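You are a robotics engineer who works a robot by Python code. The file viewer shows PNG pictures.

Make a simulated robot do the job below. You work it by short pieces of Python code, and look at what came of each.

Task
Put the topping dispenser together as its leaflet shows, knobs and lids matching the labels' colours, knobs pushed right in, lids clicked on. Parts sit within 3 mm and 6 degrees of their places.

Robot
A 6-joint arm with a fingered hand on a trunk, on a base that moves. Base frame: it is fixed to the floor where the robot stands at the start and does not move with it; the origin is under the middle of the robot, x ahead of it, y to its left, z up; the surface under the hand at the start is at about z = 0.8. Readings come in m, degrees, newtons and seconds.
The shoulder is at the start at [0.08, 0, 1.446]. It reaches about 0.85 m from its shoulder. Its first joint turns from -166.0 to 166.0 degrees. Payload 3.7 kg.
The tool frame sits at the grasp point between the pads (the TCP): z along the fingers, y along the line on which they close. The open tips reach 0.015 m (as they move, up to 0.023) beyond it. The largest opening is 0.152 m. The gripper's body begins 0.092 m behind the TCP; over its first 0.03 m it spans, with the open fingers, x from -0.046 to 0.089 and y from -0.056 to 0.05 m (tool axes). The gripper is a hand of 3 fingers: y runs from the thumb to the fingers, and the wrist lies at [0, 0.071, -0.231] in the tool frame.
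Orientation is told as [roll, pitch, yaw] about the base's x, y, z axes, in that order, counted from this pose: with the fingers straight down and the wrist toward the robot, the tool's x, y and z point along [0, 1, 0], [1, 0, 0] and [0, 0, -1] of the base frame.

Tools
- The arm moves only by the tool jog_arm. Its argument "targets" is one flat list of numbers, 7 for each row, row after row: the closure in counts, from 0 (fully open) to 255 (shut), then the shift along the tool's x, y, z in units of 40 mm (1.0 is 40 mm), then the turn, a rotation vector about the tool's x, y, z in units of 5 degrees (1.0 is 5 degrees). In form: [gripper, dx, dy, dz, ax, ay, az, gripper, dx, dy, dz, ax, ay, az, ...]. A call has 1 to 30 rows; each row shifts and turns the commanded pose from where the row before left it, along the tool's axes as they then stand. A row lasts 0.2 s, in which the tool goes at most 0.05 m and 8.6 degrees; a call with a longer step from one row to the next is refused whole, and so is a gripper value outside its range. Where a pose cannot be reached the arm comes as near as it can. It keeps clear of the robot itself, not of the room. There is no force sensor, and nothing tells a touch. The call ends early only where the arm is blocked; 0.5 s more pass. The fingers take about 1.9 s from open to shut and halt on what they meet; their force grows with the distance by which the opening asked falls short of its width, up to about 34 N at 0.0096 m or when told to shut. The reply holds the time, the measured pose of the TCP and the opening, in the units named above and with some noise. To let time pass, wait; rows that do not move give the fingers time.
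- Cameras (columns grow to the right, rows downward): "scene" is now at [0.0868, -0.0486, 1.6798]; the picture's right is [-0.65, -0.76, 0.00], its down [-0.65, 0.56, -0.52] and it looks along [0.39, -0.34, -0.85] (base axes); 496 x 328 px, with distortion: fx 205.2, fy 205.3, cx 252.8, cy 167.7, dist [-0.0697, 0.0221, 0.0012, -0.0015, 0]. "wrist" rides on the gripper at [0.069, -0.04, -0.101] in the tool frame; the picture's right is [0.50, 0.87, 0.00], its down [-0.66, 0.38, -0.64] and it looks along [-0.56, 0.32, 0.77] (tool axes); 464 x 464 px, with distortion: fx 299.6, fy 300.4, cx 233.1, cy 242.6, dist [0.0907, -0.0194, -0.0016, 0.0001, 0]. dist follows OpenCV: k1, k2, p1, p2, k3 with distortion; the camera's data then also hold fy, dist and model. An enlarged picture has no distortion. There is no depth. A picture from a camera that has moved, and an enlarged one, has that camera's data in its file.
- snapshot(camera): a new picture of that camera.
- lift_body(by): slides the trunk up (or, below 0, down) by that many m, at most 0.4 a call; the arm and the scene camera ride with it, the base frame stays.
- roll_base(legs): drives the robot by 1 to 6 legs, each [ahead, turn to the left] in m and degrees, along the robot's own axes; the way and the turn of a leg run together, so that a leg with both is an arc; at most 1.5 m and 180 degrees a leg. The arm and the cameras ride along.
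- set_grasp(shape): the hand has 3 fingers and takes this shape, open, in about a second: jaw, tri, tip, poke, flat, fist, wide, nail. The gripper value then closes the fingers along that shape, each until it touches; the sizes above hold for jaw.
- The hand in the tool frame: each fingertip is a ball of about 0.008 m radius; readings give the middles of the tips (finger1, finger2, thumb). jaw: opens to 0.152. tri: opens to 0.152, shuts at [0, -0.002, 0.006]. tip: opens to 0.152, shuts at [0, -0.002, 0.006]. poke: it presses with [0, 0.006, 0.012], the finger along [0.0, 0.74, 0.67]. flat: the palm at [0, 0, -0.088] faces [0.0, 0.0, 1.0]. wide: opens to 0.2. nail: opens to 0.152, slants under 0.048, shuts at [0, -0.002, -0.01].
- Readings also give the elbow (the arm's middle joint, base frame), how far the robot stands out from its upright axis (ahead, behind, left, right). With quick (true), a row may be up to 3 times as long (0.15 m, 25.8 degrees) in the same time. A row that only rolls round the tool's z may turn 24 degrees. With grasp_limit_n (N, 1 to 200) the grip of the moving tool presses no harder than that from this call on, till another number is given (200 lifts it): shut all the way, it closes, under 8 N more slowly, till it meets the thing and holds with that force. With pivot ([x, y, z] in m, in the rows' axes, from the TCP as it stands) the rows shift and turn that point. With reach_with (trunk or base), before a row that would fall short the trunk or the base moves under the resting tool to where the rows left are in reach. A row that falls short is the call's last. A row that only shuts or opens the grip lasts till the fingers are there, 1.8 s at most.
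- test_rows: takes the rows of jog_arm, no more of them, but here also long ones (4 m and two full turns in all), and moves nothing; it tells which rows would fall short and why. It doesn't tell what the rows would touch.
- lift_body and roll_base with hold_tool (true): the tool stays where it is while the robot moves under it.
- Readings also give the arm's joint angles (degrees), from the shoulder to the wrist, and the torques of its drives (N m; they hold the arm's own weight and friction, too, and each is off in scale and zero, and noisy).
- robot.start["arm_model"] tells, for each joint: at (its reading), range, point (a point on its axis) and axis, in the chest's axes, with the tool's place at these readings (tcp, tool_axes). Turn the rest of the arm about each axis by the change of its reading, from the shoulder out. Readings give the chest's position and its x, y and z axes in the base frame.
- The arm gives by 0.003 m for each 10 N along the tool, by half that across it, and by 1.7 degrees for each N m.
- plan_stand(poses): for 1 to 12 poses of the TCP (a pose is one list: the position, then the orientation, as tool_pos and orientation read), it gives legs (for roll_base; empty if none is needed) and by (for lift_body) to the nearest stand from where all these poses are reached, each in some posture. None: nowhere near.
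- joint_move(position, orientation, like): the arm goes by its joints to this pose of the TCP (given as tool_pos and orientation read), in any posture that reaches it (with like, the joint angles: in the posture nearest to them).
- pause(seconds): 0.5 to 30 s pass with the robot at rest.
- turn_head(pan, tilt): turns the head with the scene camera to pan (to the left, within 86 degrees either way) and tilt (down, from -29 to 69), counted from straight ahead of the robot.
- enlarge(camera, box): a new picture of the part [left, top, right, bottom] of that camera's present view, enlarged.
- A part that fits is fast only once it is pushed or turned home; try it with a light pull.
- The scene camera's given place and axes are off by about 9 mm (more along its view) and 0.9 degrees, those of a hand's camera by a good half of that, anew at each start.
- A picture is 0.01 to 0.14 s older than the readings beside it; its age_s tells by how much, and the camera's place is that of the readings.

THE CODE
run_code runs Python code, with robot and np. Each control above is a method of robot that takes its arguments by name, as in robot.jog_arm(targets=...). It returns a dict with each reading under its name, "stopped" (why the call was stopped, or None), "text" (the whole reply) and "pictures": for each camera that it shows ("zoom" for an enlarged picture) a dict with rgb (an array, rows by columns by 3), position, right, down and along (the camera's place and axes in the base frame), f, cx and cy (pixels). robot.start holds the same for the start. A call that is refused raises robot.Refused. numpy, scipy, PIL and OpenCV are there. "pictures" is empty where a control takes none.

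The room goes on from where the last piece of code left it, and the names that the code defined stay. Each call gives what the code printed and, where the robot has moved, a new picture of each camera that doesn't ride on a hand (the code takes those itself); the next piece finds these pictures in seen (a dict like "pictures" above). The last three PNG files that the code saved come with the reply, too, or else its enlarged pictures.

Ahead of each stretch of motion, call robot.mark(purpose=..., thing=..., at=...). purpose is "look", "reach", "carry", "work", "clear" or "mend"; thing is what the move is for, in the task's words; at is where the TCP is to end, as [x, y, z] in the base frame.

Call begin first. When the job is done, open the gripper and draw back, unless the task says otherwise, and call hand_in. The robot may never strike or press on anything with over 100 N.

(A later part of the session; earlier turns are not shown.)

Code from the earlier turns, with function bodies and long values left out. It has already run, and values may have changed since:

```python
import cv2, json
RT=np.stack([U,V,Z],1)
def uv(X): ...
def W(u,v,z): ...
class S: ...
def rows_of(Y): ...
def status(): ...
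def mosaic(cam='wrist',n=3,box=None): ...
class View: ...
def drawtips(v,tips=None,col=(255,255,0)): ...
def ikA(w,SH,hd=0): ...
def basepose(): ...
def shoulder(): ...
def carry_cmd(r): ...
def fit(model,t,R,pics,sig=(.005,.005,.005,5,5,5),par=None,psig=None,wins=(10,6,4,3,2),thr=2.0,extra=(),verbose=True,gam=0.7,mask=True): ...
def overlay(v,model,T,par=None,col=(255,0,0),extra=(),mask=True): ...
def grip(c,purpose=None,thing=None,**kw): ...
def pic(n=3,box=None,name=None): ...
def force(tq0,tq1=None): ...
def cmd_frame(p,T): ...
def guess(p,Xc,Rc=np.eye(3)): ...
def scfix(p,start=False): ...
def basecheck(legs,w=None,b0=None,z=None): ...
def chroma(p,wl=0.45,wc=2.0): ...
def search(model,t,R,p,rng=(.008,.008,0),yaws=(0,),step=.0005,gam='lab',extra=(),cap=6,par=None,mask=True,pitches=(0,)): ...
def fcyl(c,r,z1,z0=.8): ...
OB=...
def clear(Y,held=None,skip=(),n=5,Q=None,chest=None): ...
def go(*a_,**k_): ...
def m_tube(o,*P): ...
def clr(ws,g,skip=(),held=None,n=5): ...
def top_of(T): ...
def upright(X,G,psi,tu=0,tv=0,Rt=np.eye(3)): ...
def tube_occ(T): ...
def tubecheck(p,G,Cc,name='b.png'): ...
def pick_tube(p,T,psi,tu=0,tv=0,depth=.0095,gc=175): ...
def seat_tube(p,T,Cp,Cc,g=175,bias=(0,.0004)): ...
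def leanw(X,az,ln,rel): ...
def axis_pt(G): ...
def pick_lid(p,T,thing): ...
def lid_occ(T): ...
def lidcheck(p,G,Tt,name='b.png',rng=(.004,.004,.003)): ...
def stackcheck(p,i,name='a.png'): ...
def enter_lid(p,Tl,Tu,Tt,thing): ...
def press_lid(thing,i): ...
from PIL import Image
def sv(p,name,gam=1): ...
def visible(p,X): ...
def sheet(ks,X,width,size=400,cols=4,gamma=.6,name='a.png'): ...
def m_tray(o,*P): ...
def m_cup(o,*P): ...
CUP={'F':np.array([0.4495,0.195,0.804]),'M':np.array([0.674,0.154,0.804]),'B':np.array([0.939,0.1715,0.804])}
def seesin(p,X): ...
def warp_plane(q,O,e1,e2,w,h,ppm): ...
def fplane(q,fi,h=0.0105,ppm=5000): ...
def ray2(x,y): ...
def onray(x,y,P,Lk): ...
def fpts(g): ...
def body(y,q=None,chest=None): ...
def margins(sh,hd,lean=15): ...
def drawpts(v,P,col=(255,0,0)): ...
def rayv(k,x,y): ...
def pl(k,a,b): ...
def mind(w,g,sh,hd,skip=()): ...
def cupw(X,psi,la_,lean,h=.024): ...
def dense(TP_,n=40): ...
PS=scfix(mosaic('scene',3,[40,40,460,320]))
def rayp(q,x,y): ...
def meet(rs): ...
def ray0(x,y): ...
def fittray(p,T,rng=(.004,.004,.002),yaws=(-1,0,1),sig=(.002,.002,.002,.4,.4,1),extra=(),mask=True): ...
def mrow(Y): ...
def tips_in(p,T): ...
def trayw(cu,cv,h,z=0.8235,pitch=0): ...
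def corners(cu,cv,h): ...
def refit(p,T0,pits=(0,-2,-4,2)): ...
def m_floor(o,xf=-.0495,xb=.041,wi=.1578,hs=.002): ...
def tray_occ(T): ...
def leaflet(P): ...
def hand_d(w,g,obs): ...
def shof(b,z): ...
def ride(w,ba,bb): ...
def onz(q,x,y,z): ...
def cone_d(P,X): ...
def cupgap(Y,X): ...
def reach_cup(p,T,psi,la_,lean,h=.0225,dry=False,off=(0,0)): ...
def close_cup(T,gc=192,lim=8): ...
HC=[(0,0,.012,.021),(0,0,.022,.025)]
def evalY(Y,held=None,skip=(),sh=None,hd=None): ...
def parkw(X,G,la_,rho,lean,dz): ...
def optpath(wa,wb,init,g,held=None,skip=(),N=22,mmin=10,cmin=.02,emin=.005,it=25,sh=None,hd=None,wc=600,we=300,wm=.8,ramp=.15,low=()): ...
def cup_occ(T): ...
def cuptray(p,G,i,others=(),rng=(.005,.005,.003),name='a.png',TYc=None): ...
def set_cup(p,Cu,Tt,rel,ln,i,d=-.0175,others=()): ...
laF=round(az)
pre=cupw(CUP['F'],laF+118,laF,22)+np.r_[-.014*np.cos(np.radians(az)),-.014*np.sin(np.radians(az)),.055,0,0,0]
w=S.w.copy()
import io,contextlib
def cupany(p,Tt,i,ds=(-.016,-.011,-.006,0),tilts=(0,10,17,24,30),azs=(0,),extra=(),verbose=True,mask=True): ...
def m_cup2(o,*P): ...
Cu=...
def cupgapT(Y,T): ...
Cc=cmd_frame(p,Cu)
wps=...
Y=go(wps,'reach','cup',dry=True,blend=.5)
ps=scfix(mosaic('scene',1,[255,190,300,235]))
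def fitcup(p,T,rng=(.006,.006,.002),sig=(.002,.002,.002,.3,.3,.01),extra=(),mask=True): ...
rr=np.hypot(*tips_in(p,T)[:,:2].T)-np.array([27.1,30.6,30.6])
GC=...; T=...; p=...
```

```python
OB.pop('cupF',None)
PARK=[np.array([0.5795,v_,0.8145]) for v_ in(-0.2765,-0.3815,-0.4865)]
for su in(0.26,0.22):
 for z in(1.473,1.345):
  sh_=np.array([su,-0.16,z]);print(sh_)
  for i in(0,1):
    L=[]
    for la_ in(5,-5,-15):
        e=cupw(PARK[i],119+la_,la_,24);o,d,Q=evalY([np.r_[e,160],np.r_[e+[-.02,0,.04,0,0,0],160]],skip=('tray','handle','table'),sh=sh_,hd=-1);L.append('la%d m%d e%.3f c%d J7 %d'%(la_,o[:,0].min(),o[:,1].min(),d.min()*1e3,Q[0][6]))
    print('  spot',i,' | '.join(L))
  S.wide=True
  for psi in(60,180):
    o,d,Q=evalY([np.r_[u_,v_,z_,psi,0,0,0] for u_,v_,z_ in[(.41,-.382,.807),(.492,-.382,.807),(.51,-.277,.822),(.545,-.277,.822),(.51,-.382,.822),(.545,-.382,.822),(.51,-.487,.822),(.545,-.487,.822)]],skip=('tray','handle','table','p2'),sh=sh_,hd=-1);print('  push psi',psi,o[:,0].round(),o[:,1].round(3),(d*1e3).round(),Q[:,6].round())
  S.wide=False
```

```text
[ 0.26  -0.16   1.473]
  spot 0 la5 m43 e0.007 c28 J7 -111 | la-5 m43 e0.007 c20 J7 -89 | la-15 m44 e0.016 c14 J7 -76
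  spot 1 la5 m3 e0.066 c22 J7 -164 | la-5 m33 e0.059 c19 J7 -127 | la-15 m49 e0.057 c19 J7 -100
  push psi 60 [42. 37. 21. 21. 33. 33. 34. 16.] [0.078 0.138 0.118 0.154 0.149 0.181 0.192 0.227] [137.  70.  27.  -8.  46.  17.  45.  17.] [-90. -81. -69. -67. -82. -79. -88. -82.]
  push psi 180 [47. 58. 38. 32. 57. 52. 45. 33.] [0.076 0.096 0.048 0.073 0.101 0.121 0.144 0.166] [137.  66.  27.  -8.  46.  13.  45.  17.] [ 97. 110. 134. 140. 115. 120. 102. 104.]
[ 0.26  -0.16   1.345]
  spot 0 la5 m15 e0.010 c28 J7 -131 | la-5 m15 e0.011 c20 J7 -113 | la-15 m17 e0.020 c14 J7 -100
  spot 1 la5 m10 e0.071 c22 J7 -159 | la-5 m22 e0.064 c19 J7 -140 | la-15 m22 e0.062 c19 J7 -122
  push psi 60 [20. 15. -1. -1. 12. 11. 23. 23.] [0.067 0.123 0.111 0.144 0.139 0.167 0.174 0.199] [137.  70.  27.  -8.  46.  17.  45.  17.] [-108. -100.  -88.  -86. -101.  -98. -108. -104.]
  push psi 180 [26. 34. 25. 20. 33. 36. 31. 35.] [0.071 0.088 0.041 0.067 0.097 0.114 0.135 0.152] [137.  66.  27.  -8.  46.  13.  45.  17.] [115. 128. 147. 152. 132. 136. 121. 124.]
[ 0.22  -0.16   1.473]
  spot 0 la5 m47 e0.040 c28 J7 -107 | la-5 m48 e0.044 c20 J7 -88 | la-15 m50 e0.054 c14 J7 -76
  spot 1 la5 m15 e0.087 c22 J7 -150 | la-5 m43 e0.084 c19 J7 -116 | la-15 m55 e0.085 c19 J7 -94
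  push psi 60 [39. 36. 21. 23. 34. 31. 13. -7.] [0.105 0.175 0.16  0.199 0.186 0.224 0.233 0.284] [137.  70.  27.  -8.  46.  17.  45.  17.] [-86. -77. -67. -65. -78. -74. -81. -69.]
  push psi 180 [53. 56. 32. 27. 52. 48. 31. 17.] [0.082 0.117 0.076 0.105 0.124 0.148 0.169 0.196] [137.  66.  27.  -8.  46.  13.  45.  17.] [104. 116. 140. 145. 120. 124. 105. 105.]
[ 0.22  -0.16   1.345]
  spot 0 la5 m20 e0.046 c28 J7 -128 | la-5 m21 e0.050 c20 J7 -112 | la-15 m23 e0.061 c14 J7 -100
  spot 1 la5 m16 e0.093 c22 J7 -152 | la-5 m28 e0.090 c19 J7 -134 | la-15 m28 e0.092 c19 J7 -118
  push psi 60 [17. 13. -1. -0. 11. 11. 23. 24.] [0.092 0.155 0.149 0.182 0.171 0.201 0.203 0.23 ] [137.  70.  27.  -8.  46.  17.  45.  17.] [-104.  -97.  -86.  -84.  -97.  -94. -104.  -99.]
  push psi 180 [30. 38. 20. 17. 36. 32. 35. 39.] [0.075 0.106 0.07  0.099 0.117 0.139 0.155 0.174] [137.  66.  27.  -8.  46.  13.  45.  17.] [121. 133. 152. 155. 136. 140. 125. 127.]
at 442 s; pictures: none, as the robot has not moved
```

```python
OB['t0']=fcyl((0.682,-0.277),0.031,1.082,0.977);OB['n0']=fcyl((0.682,-0.277),0.011,1.098,1.08)
w=S.w.copy();e=parkw(PARK[0]+[-.002,0,0],GC,0,118,22,.012);wb=e+[-.012,0.012,.022,0,0,0]
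wps=[np.r_[w+[0,-.002,.02,0,0,0],192,.012],np.r_[w+[.012,-.03,.05,-3,0,0],192,.03],[0.525,0.03,0.893,150,16,11,192],[0.555,-0.14,0.89,127,19,3,192],np.r_[wb,192,.025],np.r_[e,192,.012]]
Y=go(wps,'carry','cup',dry=True,blend=.6);clear(Y,held=(GC,HC),skip=('table','tray'),n=6);mrow(Y)
t=robot.test_rows(targets=[float(x) for x in np.ravel(rows_of(Y))])['text'];print(t[:200])
if t.startswith('every'):
    go(wps,'carry','cup',blend=.6)
    p=pic(3);Cu,Tt,rel,ln=cuptray(p,GC,0)
```

```text
rows 20 ikerr 0.0000 margins [ 89.  48.  41. 109.  43.  65.] maxstep [8. 3. 7. 3. 4. 4.] elbow minz 1.13 qend [  15.  -13.   94.  -37.  -39. -106.]
elbow x min 0.007
clear: ['rack/finger 23@0', 'wallL/finger 27@20', 'k0/palm 30@20', 'rack/held 34@0', 'k0/finger 35@16', 'k1/finger 43@20']
[60, 59, 58, 55, 52, 49, 46, 43, 42, 42, 41, 40, 40, 40, 41, 42, 43, 45, 48, 51, 52]
every row is in reach
fingertips at the last pose, as now bent (base frame): [[0.444, -0.425, 0.84], [0.491, -0.416, 0.856], [0.475, -0.462, 0.855]]
rows 20 ikerr 0.0000 margins [ 89.  48.  41. 109.  43.  65.] maxstep [8. 3. 7. 3. 4. 4.] elbow minz 1.13 qend [  15.  -13.   94.  -37.  -39. -106.]
elbow x min 0.007
cmd [  0.5782  -0.2769   0.8545 117.8161  21.1565   0.9014] meas-cmd mm/deg [-2.8  1.7  1.1 -0.1 -0.4 -0. ] width 0.0427 q [  14.6  -13.1   94.8  -37.3  -40.2 -106.2] 
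tips [[0.0246, 0.0149, 0.005], [-0.0256, 0.0145, 0.0053], [-0.0001, -0.028, 0.0056]] chest [ 0.1796 -0.1584  1.473 ] tq [0.01, 2.44, 1.84, 6.45, -0.67, 1.12, 0.11] out [0.43, 0.268, 0.304, 0.304]
fit [ 0.5744 -0.2767  0.8267] shift mm [ 0.3 -0.3  1. ] turn [ 0.5 -1.5 -0. ] +- [0.3 0.2 0.2 0.3 0.3 0. ]  n 106/154 med 0.60
fit [ 0.6044 -0.3822  0.8163] shift mm [0.5 0.4 0. ] turn [-0.1 -0.1  0.2] +- [0.4 0.1 0.4 0.2 0.2 0.2]  n 97/135 med 0.44
cup foot - recess (mm) [-30.    0.4  11.3] lean [-0.1 -0.7]
at 447 s; pictures: scene, a.png
```

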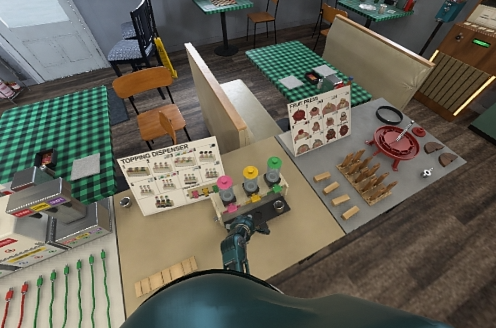

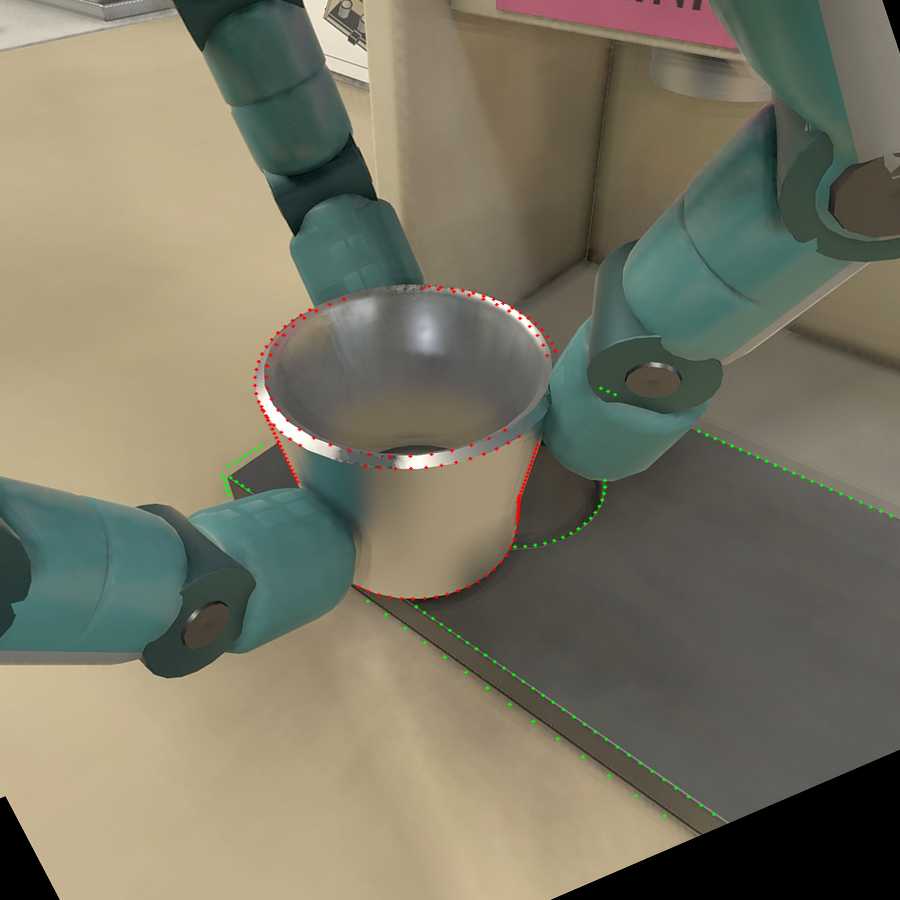

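```python
p,GC,Cu,Tt,rel,ln=set_cup(p,Cu,Tt,rel+[0,0,.0007],ln,0,d=-.0265)
ps=scfix(mosaic('scene',1,[215,195,270,240]));sv(ps,'b.png',.8)
```

```text
rows 5 ikerr 0.0000 margins [149.  54.  54. 124.  76.  66.] maxstep [0. 0. 1. 1. 1. 1.] elbow minz 1.13 qend [  15.  -11.   90.  -40.  -37. -103.]
elbow x min 0.040
cmd [  0.5819  -0.2774   0.8416 117.8161  21.1565   0.9014] meas-cmd mm/deg [-1.9  2.3  2.4 -0.1 -0.4 -0.1] width 0.0427 q [  14.   -11.9   91.1  -39.6  -38.6 -103.2] 
tips [[0.0246, 0.0149, 0.005], [-0.0256, 0.0145, 0.0053], [-0.0001, -0.028, 0.0056]] chest [ 0.1796 -0.1584  1.473 ] tq [0.97, 2.32, 1.25, 6.5, -0.57, 1.04, 0.16] out [0.435, 0.268, 0.304, 0.304]
[-0.2  0.4  0.2]
fit [ 0.5785 -0.2764  0.8166] shift mm [-0.7 -0.8  0.8] turn [-0.2  0.3 -0. ] +- [0.3 0.2 0.3 0.3 0.3 0. ]  n 103/150 med 0.38
fit [ 0.6054 -0.3821  0.8171] shift mm [ 0.3 -0.2  0.1] turn [-0.2 -0.2  0.1] +- [0.3 0.1 0.4 0.2 0.2 0.2]  n 96/138 med 0.34
cup foot - recess (mm) [-27.    0.7   0.4] lean [ 0.2 -0.5]
b.png (324, 496, 3) scene [ 0.282 -0.194  1.712]
at 448 s; pictures: scene, a.png, b.png
```

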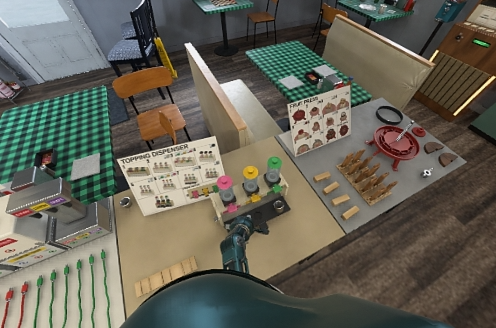

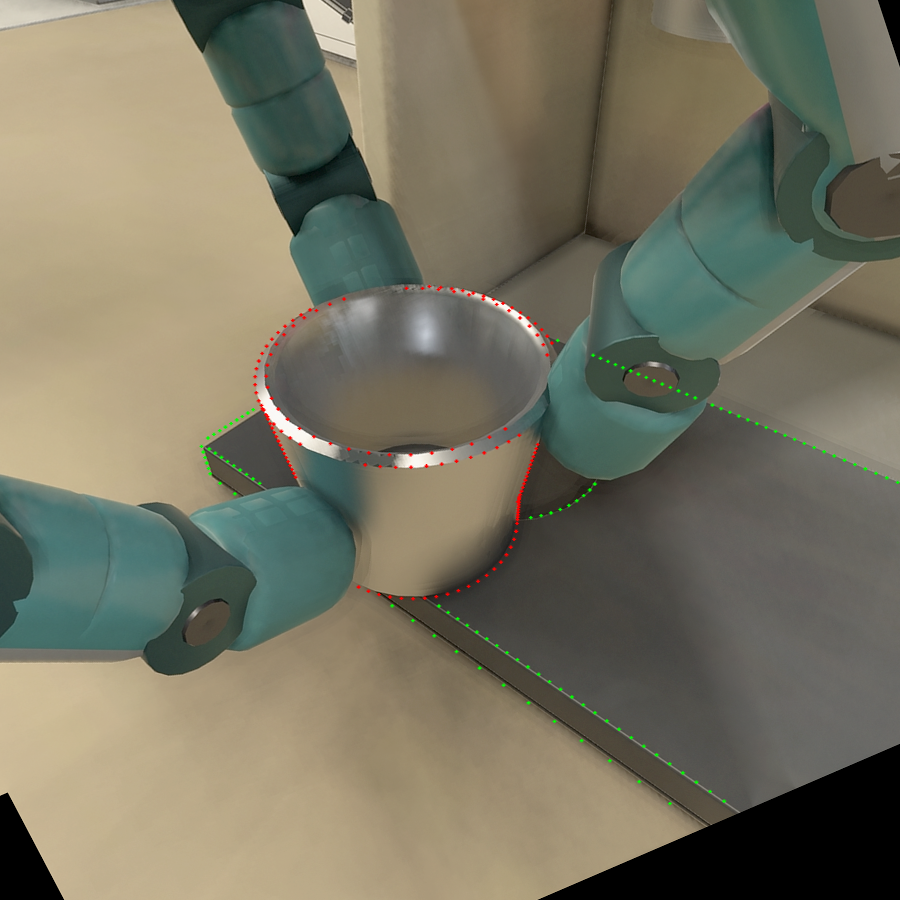

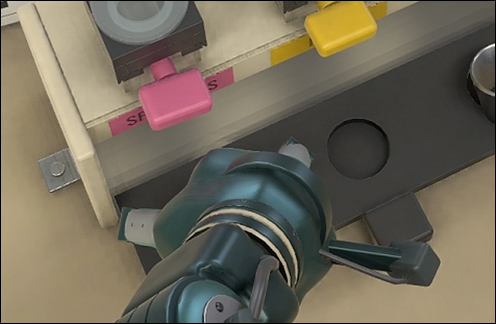

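```python
grip(150,'clear','cup')
p=pic(3);Tt=fittray(p,Tt,rng=(.002,.002,.001),yaws=(0,),extra=cup_occ(Cu));Cu,rel,ln=cupany(p,Tt,0,ds=(-.027,),tilts=(0,17))
overlay(View(p,Cu[0]+[.01,0,.01],0.13,size=700,gamma=.7),m_cup,Cu).save('a.png')
Cc=cmd_frame(p,Cu);OB['p0']=fcyl(tuple(Cu[0][:2]),.024,.851);w=S.w.copy()
w0=np.r_[0.575,0.15,1.03,135,22,6]
wps=[np.r_[w+[-.004,.001,.018,0,0,0],148,.012],np.r_[w+[-.02,.018,.048,0,0,0],148,.025],[0.57,-0.10,0.935,122,20,3,150],[0.58,0.05,0.99,130,21,5,150],np.r_[w0,150]]
Y=go(wps,'reach','cup',dry=True,blend=.6);print(cupgapT(Y[:7],Cc));clear(Y,skip=('table','tray','p0'),n=6);mrow(Y)
print(robot.test_rows(targets=[float(x) for x in np.ravel(rows_of(Y))])['text'][:200])
for du,dz in((0,0),(.1,0),(.205,0),(.205,-.07),(.205,-.133)): print(du,dz,hand_d(w0+[du,0,dz,0,0,0],150,OB))
```

```text
cmd [  0.5819  -0.2774   0.8416 117.8161  21.1565   0.9014] meas-cmd mm/deg [-2.1  2.3  2.4 -0.2 -0.4 -0.1] width 0.0631 q [  14.1  -11.9   91.1  -39.6  -38.6 -103.2] 
tips [[0.0339, 0.0194, 0.0061], [-0.0343, 0.0192, 0.0054], [0.0005, -0.0399, 0.0058]] chest [ 0.1796 -0.1584  1.473 ] tq [0.35, 2.39, 2.17, 6.89, -0.52, 0.88, 0.05] out [0.439, 0.268, 0.304, 0.304]
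fit [ 0.6056 -0.382   0.8172] shift mm [-0.3  0.5  0.3] turn [-0.1 -0.1 -0. ] +- [0.4 0.1 0.4 0.2 0.2 0.2]  n 114/152 med 0.24
fit [ 0.5789 -0.2767  0.8163] shift mm [-0.9 -0.8  1.3] turn [-0.2 -0.4  0. ] +- [0.2 0.2 0.2 0.2 0.2 0. ]  n 150/219 med 0.37
cup 0 foot - recess (mm) [-26.9   0.2   0.3] lean [-0.4  0.2]
rows 16 ikerr 0.0000 margins [101.  48.  35. 107.  12.  64.] maxstep [10.  5.  5.  4.  8.  6.] elbow minz 1.13 qend [ -63.   16.   98.  -57. -103.  -85.]
elbow x min 0.008
[6.8, 7.0, 7.6, 14.7, 32.0, 43.3, 63.6]
clear: ['wallL/finger 16@0', 'k0/palm 26@0', 'k0/finger 27@5', 'k1/finger 36@2', 'top/finger 38@2', 'handle/finger 55@0']
[54, 54, 52, 46, 41, 38, 36, 35, 34, 30, 25, 21, 18, 15, 13, 11, 11]
every row is in reach
fingertips at the last pose, as now bent (base frame): [[0.56, -0.025, 1.01], [0.616, 0.007, 1.033], [0.613, -0.061, 1.033]]
0 0 (np.float64(0.18466913907025506), 'rack', 'finger')
0.1 0 (np.float64(0.16798198617531657), 'tower', 'finger')
0.205 0 (np.float64(0.07293546507892963), 'tower', 'finger')
0.205 -0.07 (np.float64(0.08106259715928546), 'soda', 'finger')
0.205 -0.133 (np.float64(0.05477264084559211), 'soda', 'finger')
at 450 s; pictures: scene, a.png
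```

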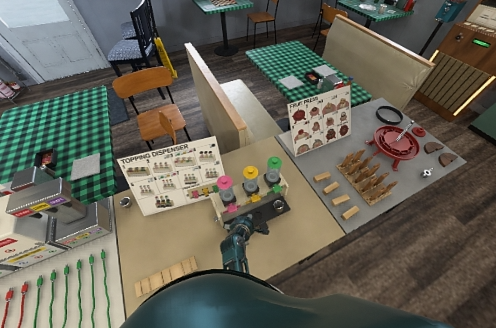

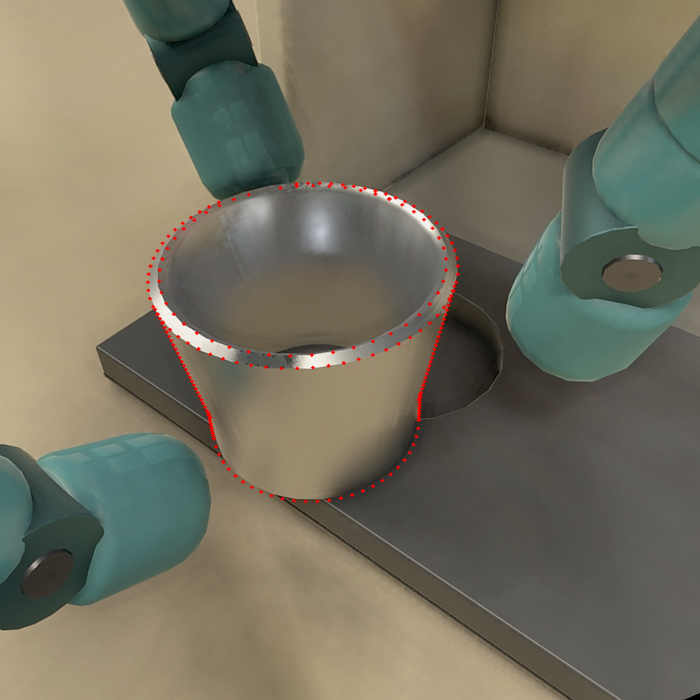

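```python
go(wps,'reach','cup',blend=.6)
legs=[[0.20,0]];basecheck(legs)
robot.mark(purpose='reach',thing='cup',at=[float(x) for x in W(*(S.w[:3]+[.2,0,0]))])
r=robot.roll_base(legs=legs);print(r['stopped']);carry_cmd(r);status();print(basepose(),shoulder());S.stand='C2'
for z in(1.36,1.35,1.34,1.33,1.32): print(z,ikA(cupw(CUP['B'],127,8,24),np.r_[shoulder()[:2],z][None],basepose()[2])[1].round())
```

```text
rows 16 ikerr 0.0000 margins [101.  48.  35. 107.  12.  64.] maxstep [10.  5.  5.  4.  8.  6.] elbow minz 1.13 qend [ -63.   16.   98.  -57. -103.  -85.]
elbow x min 0.008
cmd [  0.575   0.15    1.03  135.     22.      6.   ] meas-cmd mm/deg [-1.1  3.1 -1.1 -0.  -0.4 -0.4] width 0.0635 q [ -62.9   16.8   97.   -56.7 -104.   -85.5] 
tips [[0.0354, 0.0199, 0.0055], [-0.0341, 0.0198, 0.0057], [0.0005, -0.0399, 0.0058]] chest [ 0.1796 -0.1576  1.4732] tq [0.49, 8.05, 2.06, 6.0, -0.93, 0.7, 0.05] out [0.433, 0.268, 0.404, 0.304]
end [ 0.38  -0.161 -0.963] shoulder [ 0.46  -0.162  1.473] column to table edge 0.056 base to leg 0.028
None
cmd [  0.7774   0.1448   1.0295 134.8302  21.9015   5.9485] meas-cmd mm/deg [ 0.1  1.2 -1.1  0.  -0.4 -0.4] width 0.0635 q [ -62.8   16.7   97.   -56.6 -103.8  -85.5] 
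tips [[0.0354, 0.0199, 0.0055], [-0.0341, 0.0198, 0.0057], [0.0005, -0.0399, 0.0058]] chest [ 0.3821 -0.1618  1.4734] tq [0.56, 8.73, 1.36, 5.88, -0.89, 0.48, 0.08] out [0.435, 0.268, 0.403, 0.304]
[ 0.3821 -0.1618 -1.1242] [ 0.4621 -0.1634  1.4732]
1.36 [-0.]
1.35 [5.]
1.34 [10.]
1.33 [16.]
1.32 [21.]
at 455 s; pictures: scene
```

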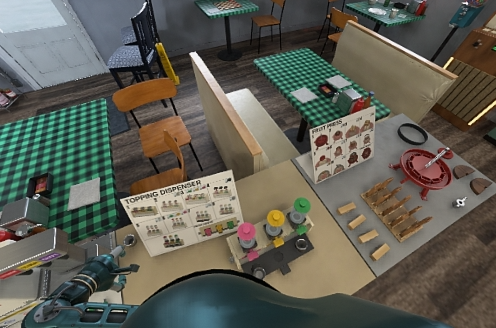

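```python
robot.mark(purpose='reach',thing='cup',at=[float(x) for x in W(*(S.w[:3]+[0,0,-.14]))])
r=robot.lift_body(by=-0.14);print(r['stopped']);carry_cmd(r);status();print(shoulder())
p=pic(3);sv(p,'a.png',.8)
ps=scfix(mosaic('scene',2,[20,180,190,325]));sv(ps,'b.png',.8);PSB=ps;PWB=p
```

```text
None
cmd [  0.7764   0.1448   0.8907 134.8419  22.0176   5.9516] meas-cmd mm/deg [-1.9  2.1  0.1 -0.1 -0.3 -0.2] width 0.0635 q [ -62.8   16.8   97.1  -56.6 -103.9  -85.6] 
tips [[0.0354, 0.0199, 0.0055], [-0.0341, 0.0198, 0.0057], [0.0005, -0.0399, 0.0058]] chest [ 0.3802 -0.1618  1.3338] tq [-0.23, 7.67, 1.85, 6.0, -0.81, 0.76, 0.15] out [0.433, 0.268, 0.403, 0.304]
[ 0.4602 -0.1633  1.3338]
a.png (1255, 1269, 3) wrist [0.719 0.06  0.97 ]
b.png (619, 855, 3) scene [ 0.481 -0.198  1.573]
at 457 s; pictures: scene, a.png, b.png
```

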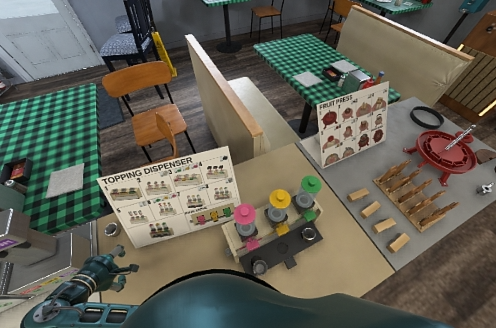

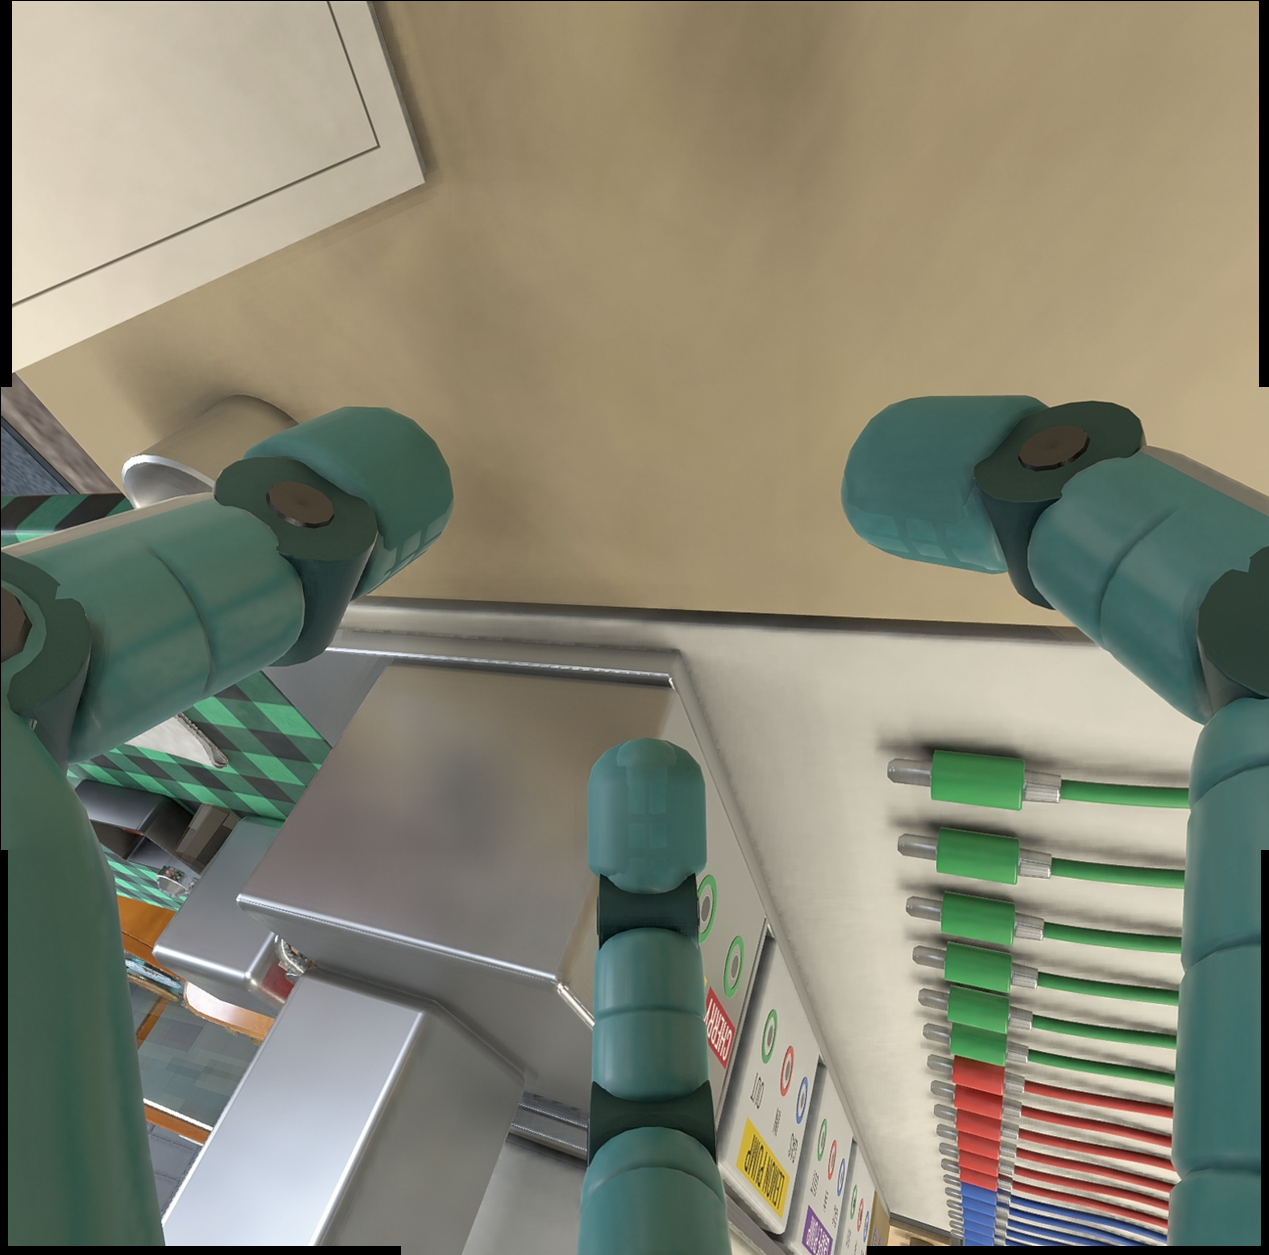

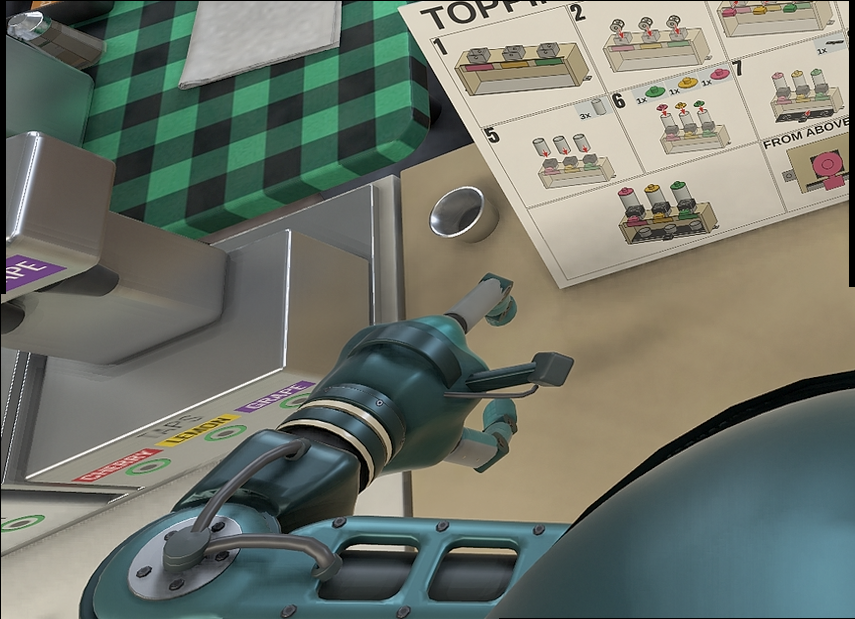

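```python
print('leaflet corner',onz(p,425,181,.806),meet([rayp(p,425,181),rayp(ps,561,289)]))
o,d=rayp(p,14,371);o2,d2=rayp(ps,398,8);o3,d3=rayp(ps,561,289);n=np.cross(d2,d3);t=((o2-o)@n)/(d@n);print('edge point',(o+d*t).round(3),'model dist',leaflet((o+d*t)[None]))
print('soda foot',onz(p,680,650,.804),'top front',meet([rayp(p,557,982),rayp(ps,283,369)]),'top back',meet([rayp(p,238,899),rayp(ps,290,230)]))
print('tower head front R',meet([rayp(ps,33,132),rayp(PS,352,285)]),meet([rayp(ps,5,252),rayp(PS,338,320)]))
T=fitcup(p,guess(p,CUP['B']),rng=(.008,.008,0),sig=(.003,.003,.001,.3,.3,.01));Ts=fitcup(ps,(CUP['B'],np.eye(3)),rng=(.01,.01,0),sig=(.003,.003,.0005,.1,.1,.01),mask=False)
print(cmd_frame(p,T)[0])
overlay(View(p,T[0]+[0,0,.02],0.12,size=600,gamma=.8),m_cup,T).save('a.png')
```

```text
leaflet corner [0.843 0.105 0.806] (array([0.812, 0.093, 0.846]), [0.0017, 0.0017])
edge point [0.862 0.094 0.895] model dist [0.0211]
soda foot [0.825 0.255 0.804] top front (array([0.816, 0.253, 0.915]), [0.0048, 0.0048]) top back (array([0.923, 0.249, 0.918]), [0.0031, 0.0031])
tower head front R (array([0.924, 0.258, 1.113]), [0.0014, 0.0014]) (array([0.83 , 0.238, 1.136]), [0.001, 0.001])
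fit [0.9398 0.1704 0.805 ] shift mm [ 0.6  0.6 -0.1] turn [ 0. -0. -0.] +- [1.2 0.5 0.8 0.3 0.3 0. ]  n 91/160 med 0.37
fit [0.941  0.1727 0.8016] shift mm [-1.3 -0.5 -0. ] turn [-0. -0. -0.] +- [0.5 0.4 0.5 0.1 0.1 0. ]  n 202/230 med 0.30
[0.9427 0.1699 0.8056]
at 457 s; pictures: a.png
```

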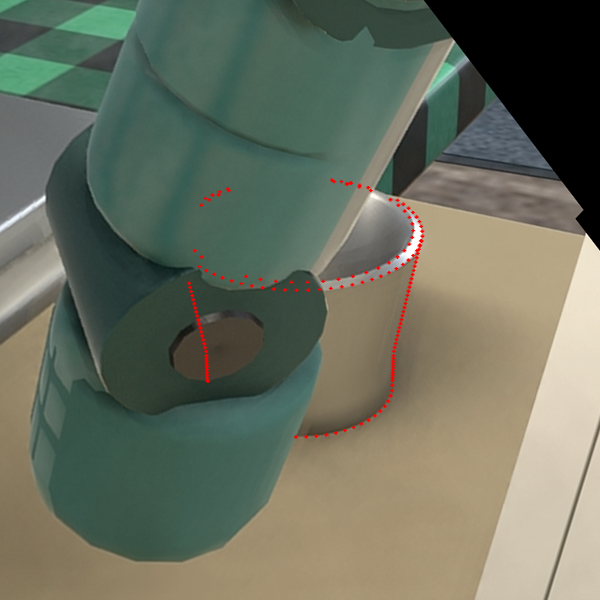

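```python
def prj(q,P):
    d=np.atleast_2d(P)@RT.T-np.array(q['position']);z=d@np.array(q['along']);return np.c_[q['cx']+q['f']*(d@np.array(q['right']))/z,q['cy']+q['f']*(d@np.array(q['down']))/z],z
def boxpts(u0,u1,v0,v1,z0,z1,n=25):
    P=[];C=[(u0,u1),(v0,v1),(z0,z1)]
    for k in range(3):
        i,j=(k+1)%3,(k+2)%3
        for a in C[i]:
            for b in C[j]:
                X=np.zeros((n,3));X[:,k]=np.linspace(*C[k],n);X[:,i]=a;X[:,j]=b;P.append(X)
    return np.vstack(P)
def drawq(q,P,gam=.8,col=(255,0,0)):
    im=np.ascontiguousarray((255*(np.clip(q['rgb'],0,255)/255.)**gam).astype(np.uint8));xy,z=prj(q,P)
    for (x,y),zz in zip(xy,z):
        if zz>0 and abs(x)<5000 and abs(y)<5000: cv2.circle(im,(int(x),int(y)),1 if im.shape[0]<1000 else 2,col,-1)
    return im
Pm=np.vstack([boxpts(0.853,0.94,0.254,0.42,1.045,1.112),boxpts(.825,.94,.255,.398,.804,.913),np.linspace([.840,.108,.804],[.9875,.090,1.06],60)])
Image.fromarray(drawq(p,Pm)).save('a.png');Image.fromarray(drawq(ps,Pm)).save('b.png')
Image.fromarray(cv2.resize(drawq(PS,Pm)[250:500,190:560],None,fx=3,fy=3,interpolation=cv2.INTER_CUBIC)).save('c.png')
```

```text
at 457 s; pictures: a.png, b.png, c.png
```

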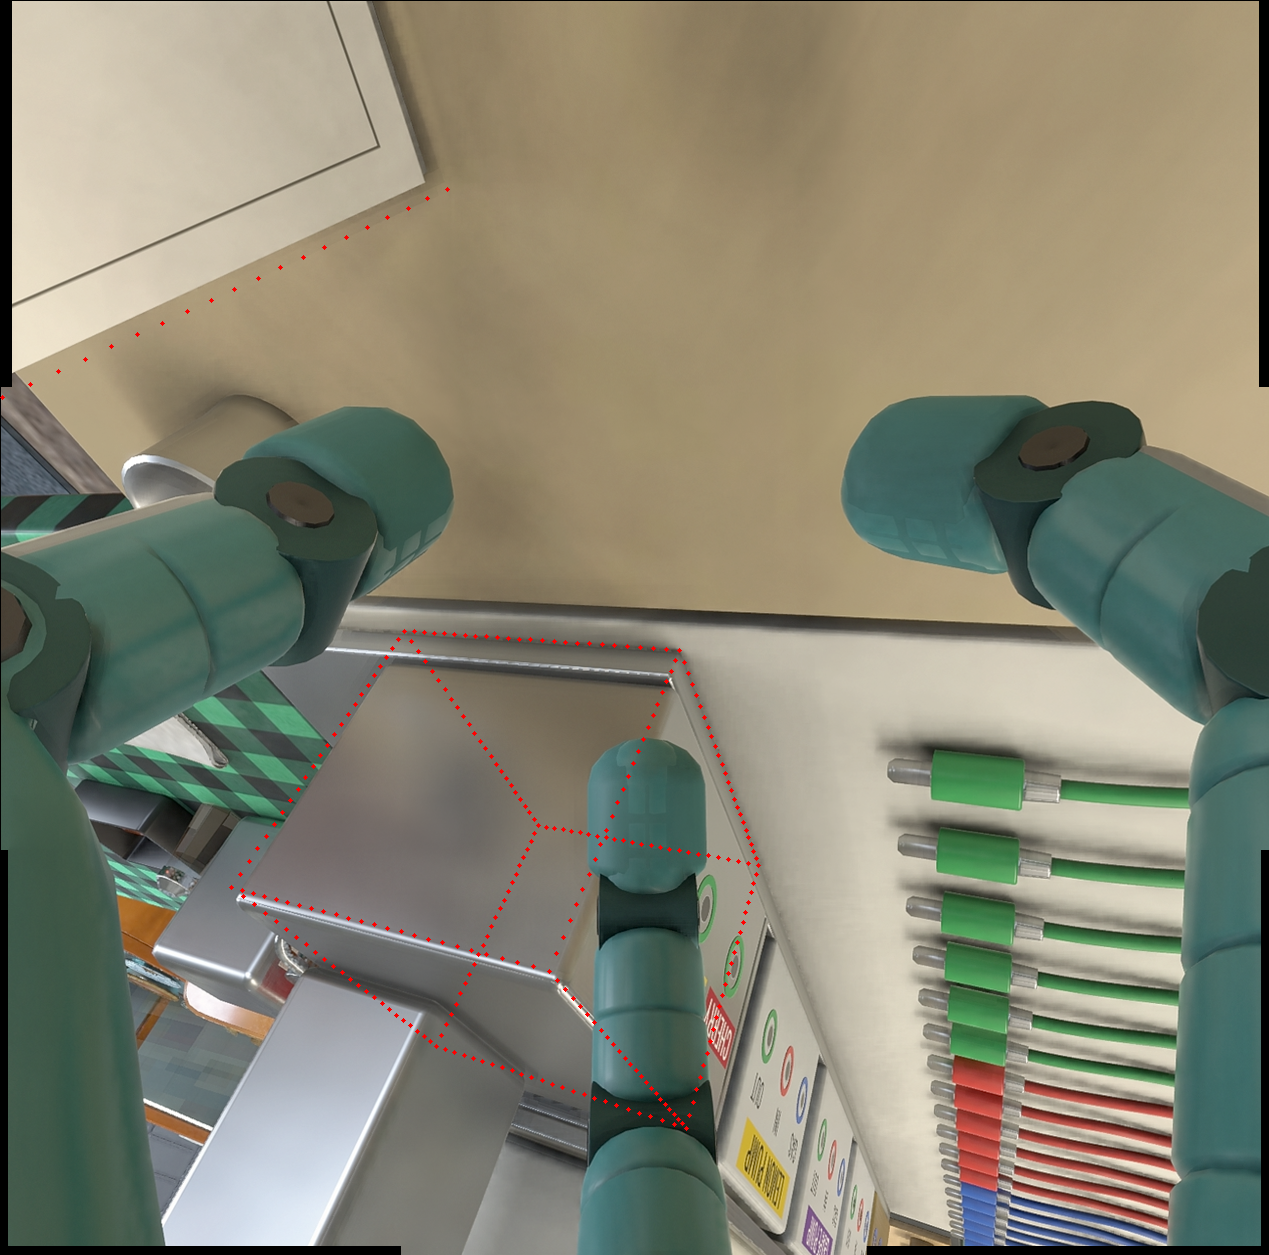

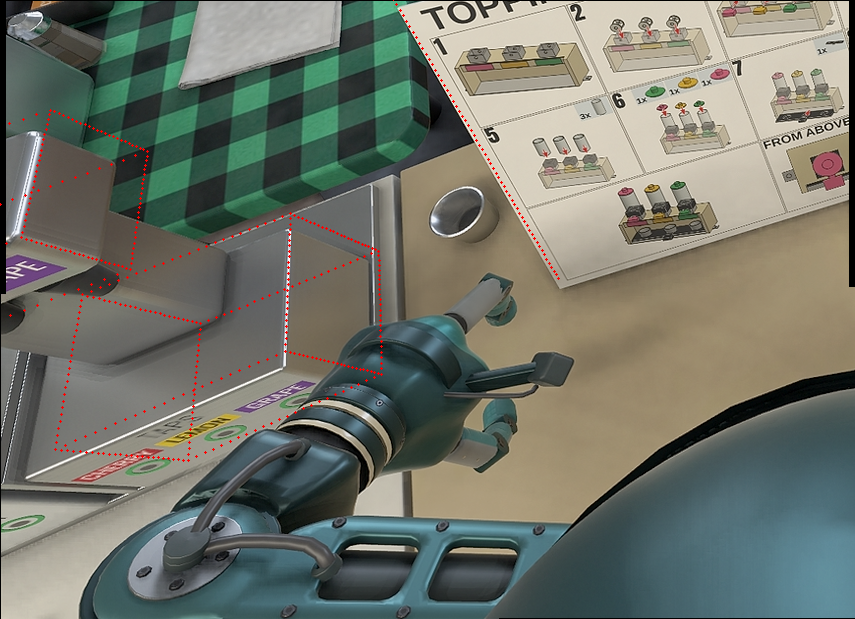

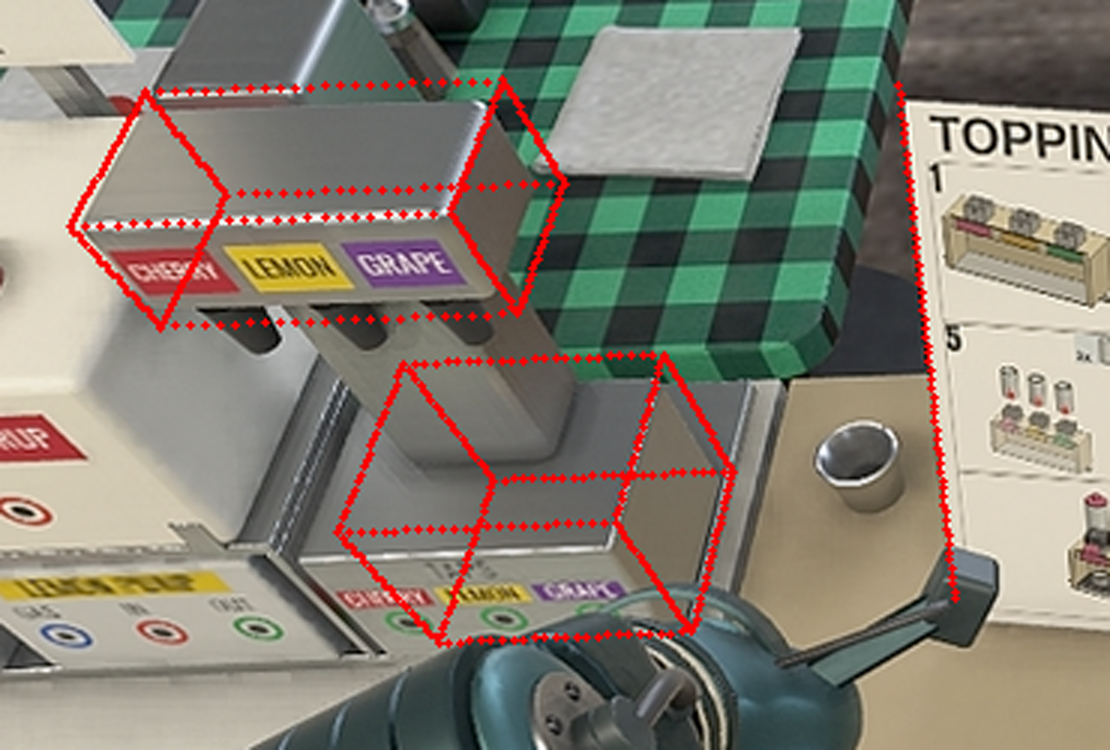

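```python
XB=np.array([0.9415,0.170,0.8045]);g=cupw(XB,127,8,24,.0235)
pre=g+[-.022,.001,.032,0,0,0]
wps=[[0.84,0.166,0.882,130,23,4,150,.03],np.r_[pre,150,.018]]
Y=go(wps,'reach','cup',dry=True,blend=.6);clear(Y,skip=('table','cupB'),n=7);mrow(Y);print(cupgap(Y[-4:],XB))
Y2=np.array([np.r_[pre+(g-pre)*k,150+13*k] for k in np.linspace(0,1,6)]);clear(Y2,skip=('table','cupB'),n=7);mrow(Y2)
print(robot.test_rows(targets=[float(x) for x in np.ravel(rows_of(np.vstack([Y,Y2[1:]])))])['text'][:200])
```

```text
rows 8 ikerr 0.0000 margins [102.  84.  52. 108.  12.  88.] maxstep [2. 4. 8. 0. 3. 3.] elbow minz 1.02 qend [-50.  37.  56. -55. -87. -70.]
elbow x min 0.139
clear: ['leaflet/finger 5@6', 'soda/finger 19@8', 'wedge/finger 27@8', 'tower/wrist 29@8', 'leaflet/palm 32@8', 'leaflet/cam 40@8', 'nozzle/wrist 45@8']
[11, 12, 14, 16, 19, 21, 23, 26, 27]
[37.0, 27.3, 21.2, 19.5]
clear: ['leaflet/cam 5@5', 'wedge/finger 13@5', 'leaflet/finger 13@0', 'tower/wrist 13@5', 'leaflet/palm 15@5', 'soda/finger 17@2', 'nozzle/wrist 28@5']
[27, 29, 28, 23, 17, 12]
every row is in reach
fingertips at the last pose, as now bent (base frame): [[0.912, -0.109, 0.81], [0.972, -0.085, 0.834], [0.96, -0.153, 0.834]]
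at 457 s; pictures: scene
```

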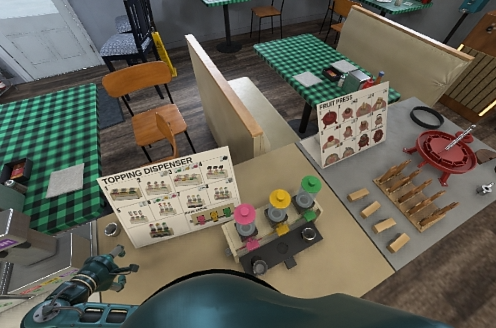

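```python
g=cupw(XB,125.5,8,24.5,.0235);pre=g+[-.020,.004,.032,1,0,0]
wps=[[0.84,0.175,0.882,131,23,4,152,.03],[0.89,0.179,0.873,129,24,3.6,152,.022],np.r_[pre,150,.016]]
Y=go(wps,'reach','cup',dry=True,blend=.5);clear(Y,skip=('table','cupB'),n=5)
Y2=np.array([np.r_[pre+(g-pre)*k,150+13*k] for k in np.linspace(0,1,6)]);clear(Y2,skip=('table','cupB'),n=6);mrow(Y2)
tq=S.r['joint torques']
go(wps,'reach','cup',blend=.5)
p=pic(3);T=fitcup(p,guess(p,XB),rng=(.008,.008,0),sig=(.003,.003,.0015,.3,.3,.01));print(cmd_frame(p,T)[0])
drawtips(overlay(View(p,T[0]+[0,0,.03],0.16,size=700,gamma=.8),m_cup,T)).save('a.png')
ps=scfix(mosaic('scene',2,[20,180,190,325]));sv(ps,'b.png',.8)
```

```text
rows 8 ikerr 0.0000 margins [102.  84.  52. 108.  13.  88.] maxstep [2. 4. 8. 0. 3. 3.] elbow minz 1.02 qend [-51.  38.  54. -55. -87. -68.]
elbow x min 0.139
clear: ['soda/finger 12@5', 'leaflet/finger 14@7', 'tower/wrist 27@8', 'wedge/finger 28@8', 'leaflet/palm 34@8']
clear: ['leaflet/cam 7@5', 'wedge/finger 13@5', 'tower/wrist 13@5', 'leaflet/palm 14@5', 'soda/finger 15@1', 'leaflet/finger 16@0']
[27, 29, 26, 21, 16, 11]
rows 8 ikerr 0.0000 margins [102.  84.  52. 108.  13.  88.] maxstep [2. 4. 8. 0. 3. 3.] elbow minz 1.02 qend [-51.  38.  54. -55. -87. -68.]
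elbow x min 0.139
cmd [  0.919    0.1737   0.8655 126.5     24.2616   3.4097] meas-cmd mm/deg [-1.1  0.7 -3.8 -0.1 -0.4 -0.3] width 0.0615 q [-50.7  38.8  52.5 -55.  -87.  -67.8] 
tips [[0.0341, 0.0195, 0.0061], [-0.0335, 0.0208, 0.0066], [0.0001, -0.0387, 0.0064]] chest [ 0.3804 -0.1616  1.3338] tq [0.58, 13.3, 1.73, 6.29, -1.09, 0.39, 0.08] out [0.57, 0.268, 0.449, 0.304]
fit [0.9413 0.1704 0.8026] shift mm [-0.6 -0.5  1. ] turn [-0.  -0.1  0. ] +- [0.3 0.3 0.3 0.2 0.2 0. ]  n 156/223 med 0.51
[0.9441 0.1727 0.8055]
b.png (619, 855, 3) scene [ 0.481 -0.198  1.573]
at 459 s; pictures: scene, a.png, b.png
```

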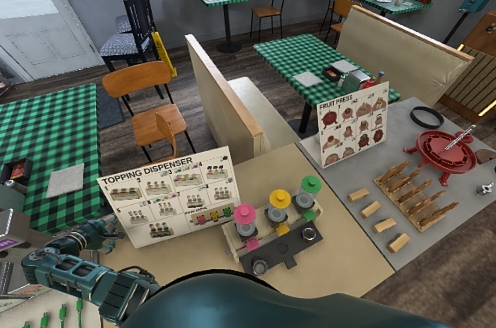

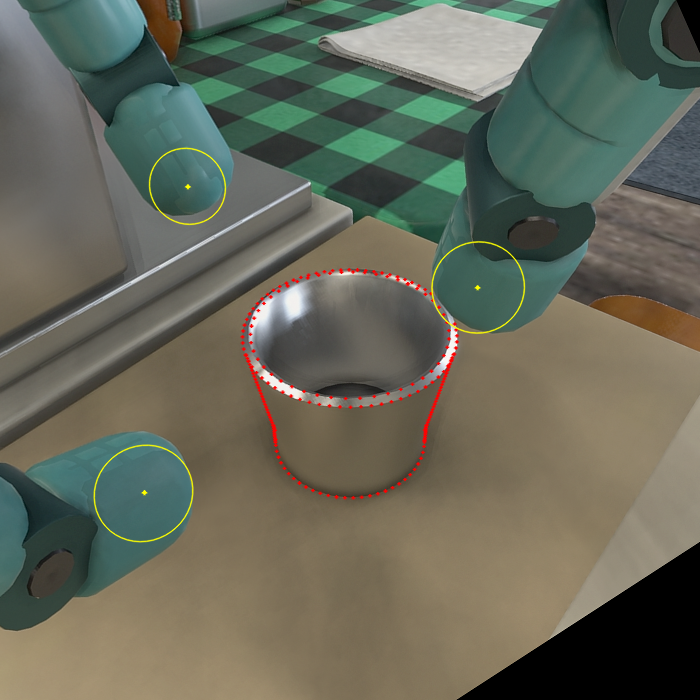

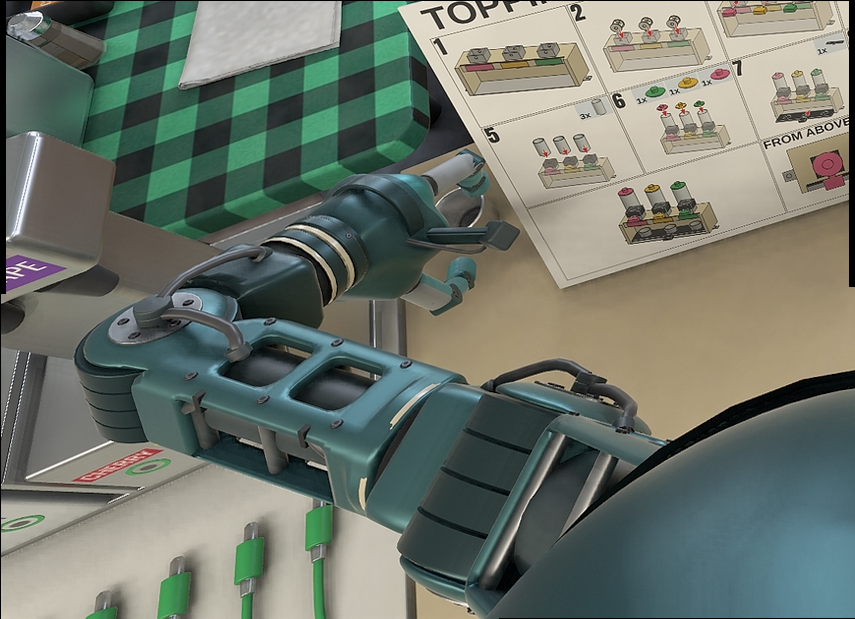

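```python
Cc=cmd_frame(p,T);g=cupw(Cc[0],125.5,8,24.5,.0245);tq=S.r['joint torques']
wps=[np.r_[g+[-.005,0.0005,.014,0,0,0],152,.011],np.r_[g,163,.007]]
Y=go(wps,'reach','cup',dry=True,blend=.5);print(cupgap(Y,Cc[0]));clear(Y,skip=('cupB',),n=5);mrow(Y)
go(wps,'reach','cup',blend=.5);print(force(tq))
p=pic(3,box=[70,20,430,400]);T=fitcup(p,guess(p,*Cc),rng=(.004,.004,.003));print('tips',tips_in(p,T).tolist(),'radii',np.hypot(*tips_in(p,T)[:,:2].T).round(1))
drawtips(overlay(View(p,T[0]+[0,0,.02],0.11,size=700,gamma=.8),m_cup,T)).save('a.png')
```

```text
rows 6 ikerr 0.0000 margins [114.  79.  32. 108.  29. 105.] maxstep [1. 2. 5. 0. 2. 2.] elbow minz 1.09 qend [-49.  45.  34. -56. -78. -58.]
elbow x min 0.231
[18.5, 15.7, 10.1, 6.2, 3.4, 2.8, 2.9]
clear: ['table/finger 2@6', 'leaflet/cam 6@6', 'tower/wrist 9@6', 'wedge/finger 14@6', 'soda/finger 15@2']
[27, 28, 26, 19, 15, 11, 9]
rows 6 ikerr 0.0000 margins [114.  79.  32. 108.  29. 105.] maxstep [1. 2. 5. 0. 2. 2.] elbow minz 1.09 qend [-49.  45.  34. -56. -78. -58.]
elbow x min 0.231
cmd [  0.9416   0.1724   0.8355 125.5     24.2616   3.4097] meas-cmd mm/deg [-1.9  1.  -2.3 -0.1 -0.1 -0.3] width 0.0544 q [-49.   46.2  30.9 -56.5 -78.  -56.1] 
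tips [[0.0307, 0.0181, 0.0064], [-0.0306, 0.0183, 0.0061], [0.0, -0.0362, 0.0058]] chest [ 0.3801 -0.1618  1.3338] tq [-0.21, 13.22, 1.88, 6.06, -0.95, 0.03, 0.02] out [0.588, 0.268, 0.447, 0.304]
[ 2.   0.3 -1.3]
fit [0.9411 0.172  0.8038] shift mm [ 0.8  1.1 -1. ] turn [ 0. -0.  0.] +- [0.2 0.2 0.2 0.2 0.2 0. ]  n 138/207 med 0.70
tips [[-32.4, -1.6, 9.3], [12.5, 33.4, 32.0], [19.3, -28.7, 31.4]] radii [32.4 35.7 34.6]
at 461 s; pictures: scene, a.png
```

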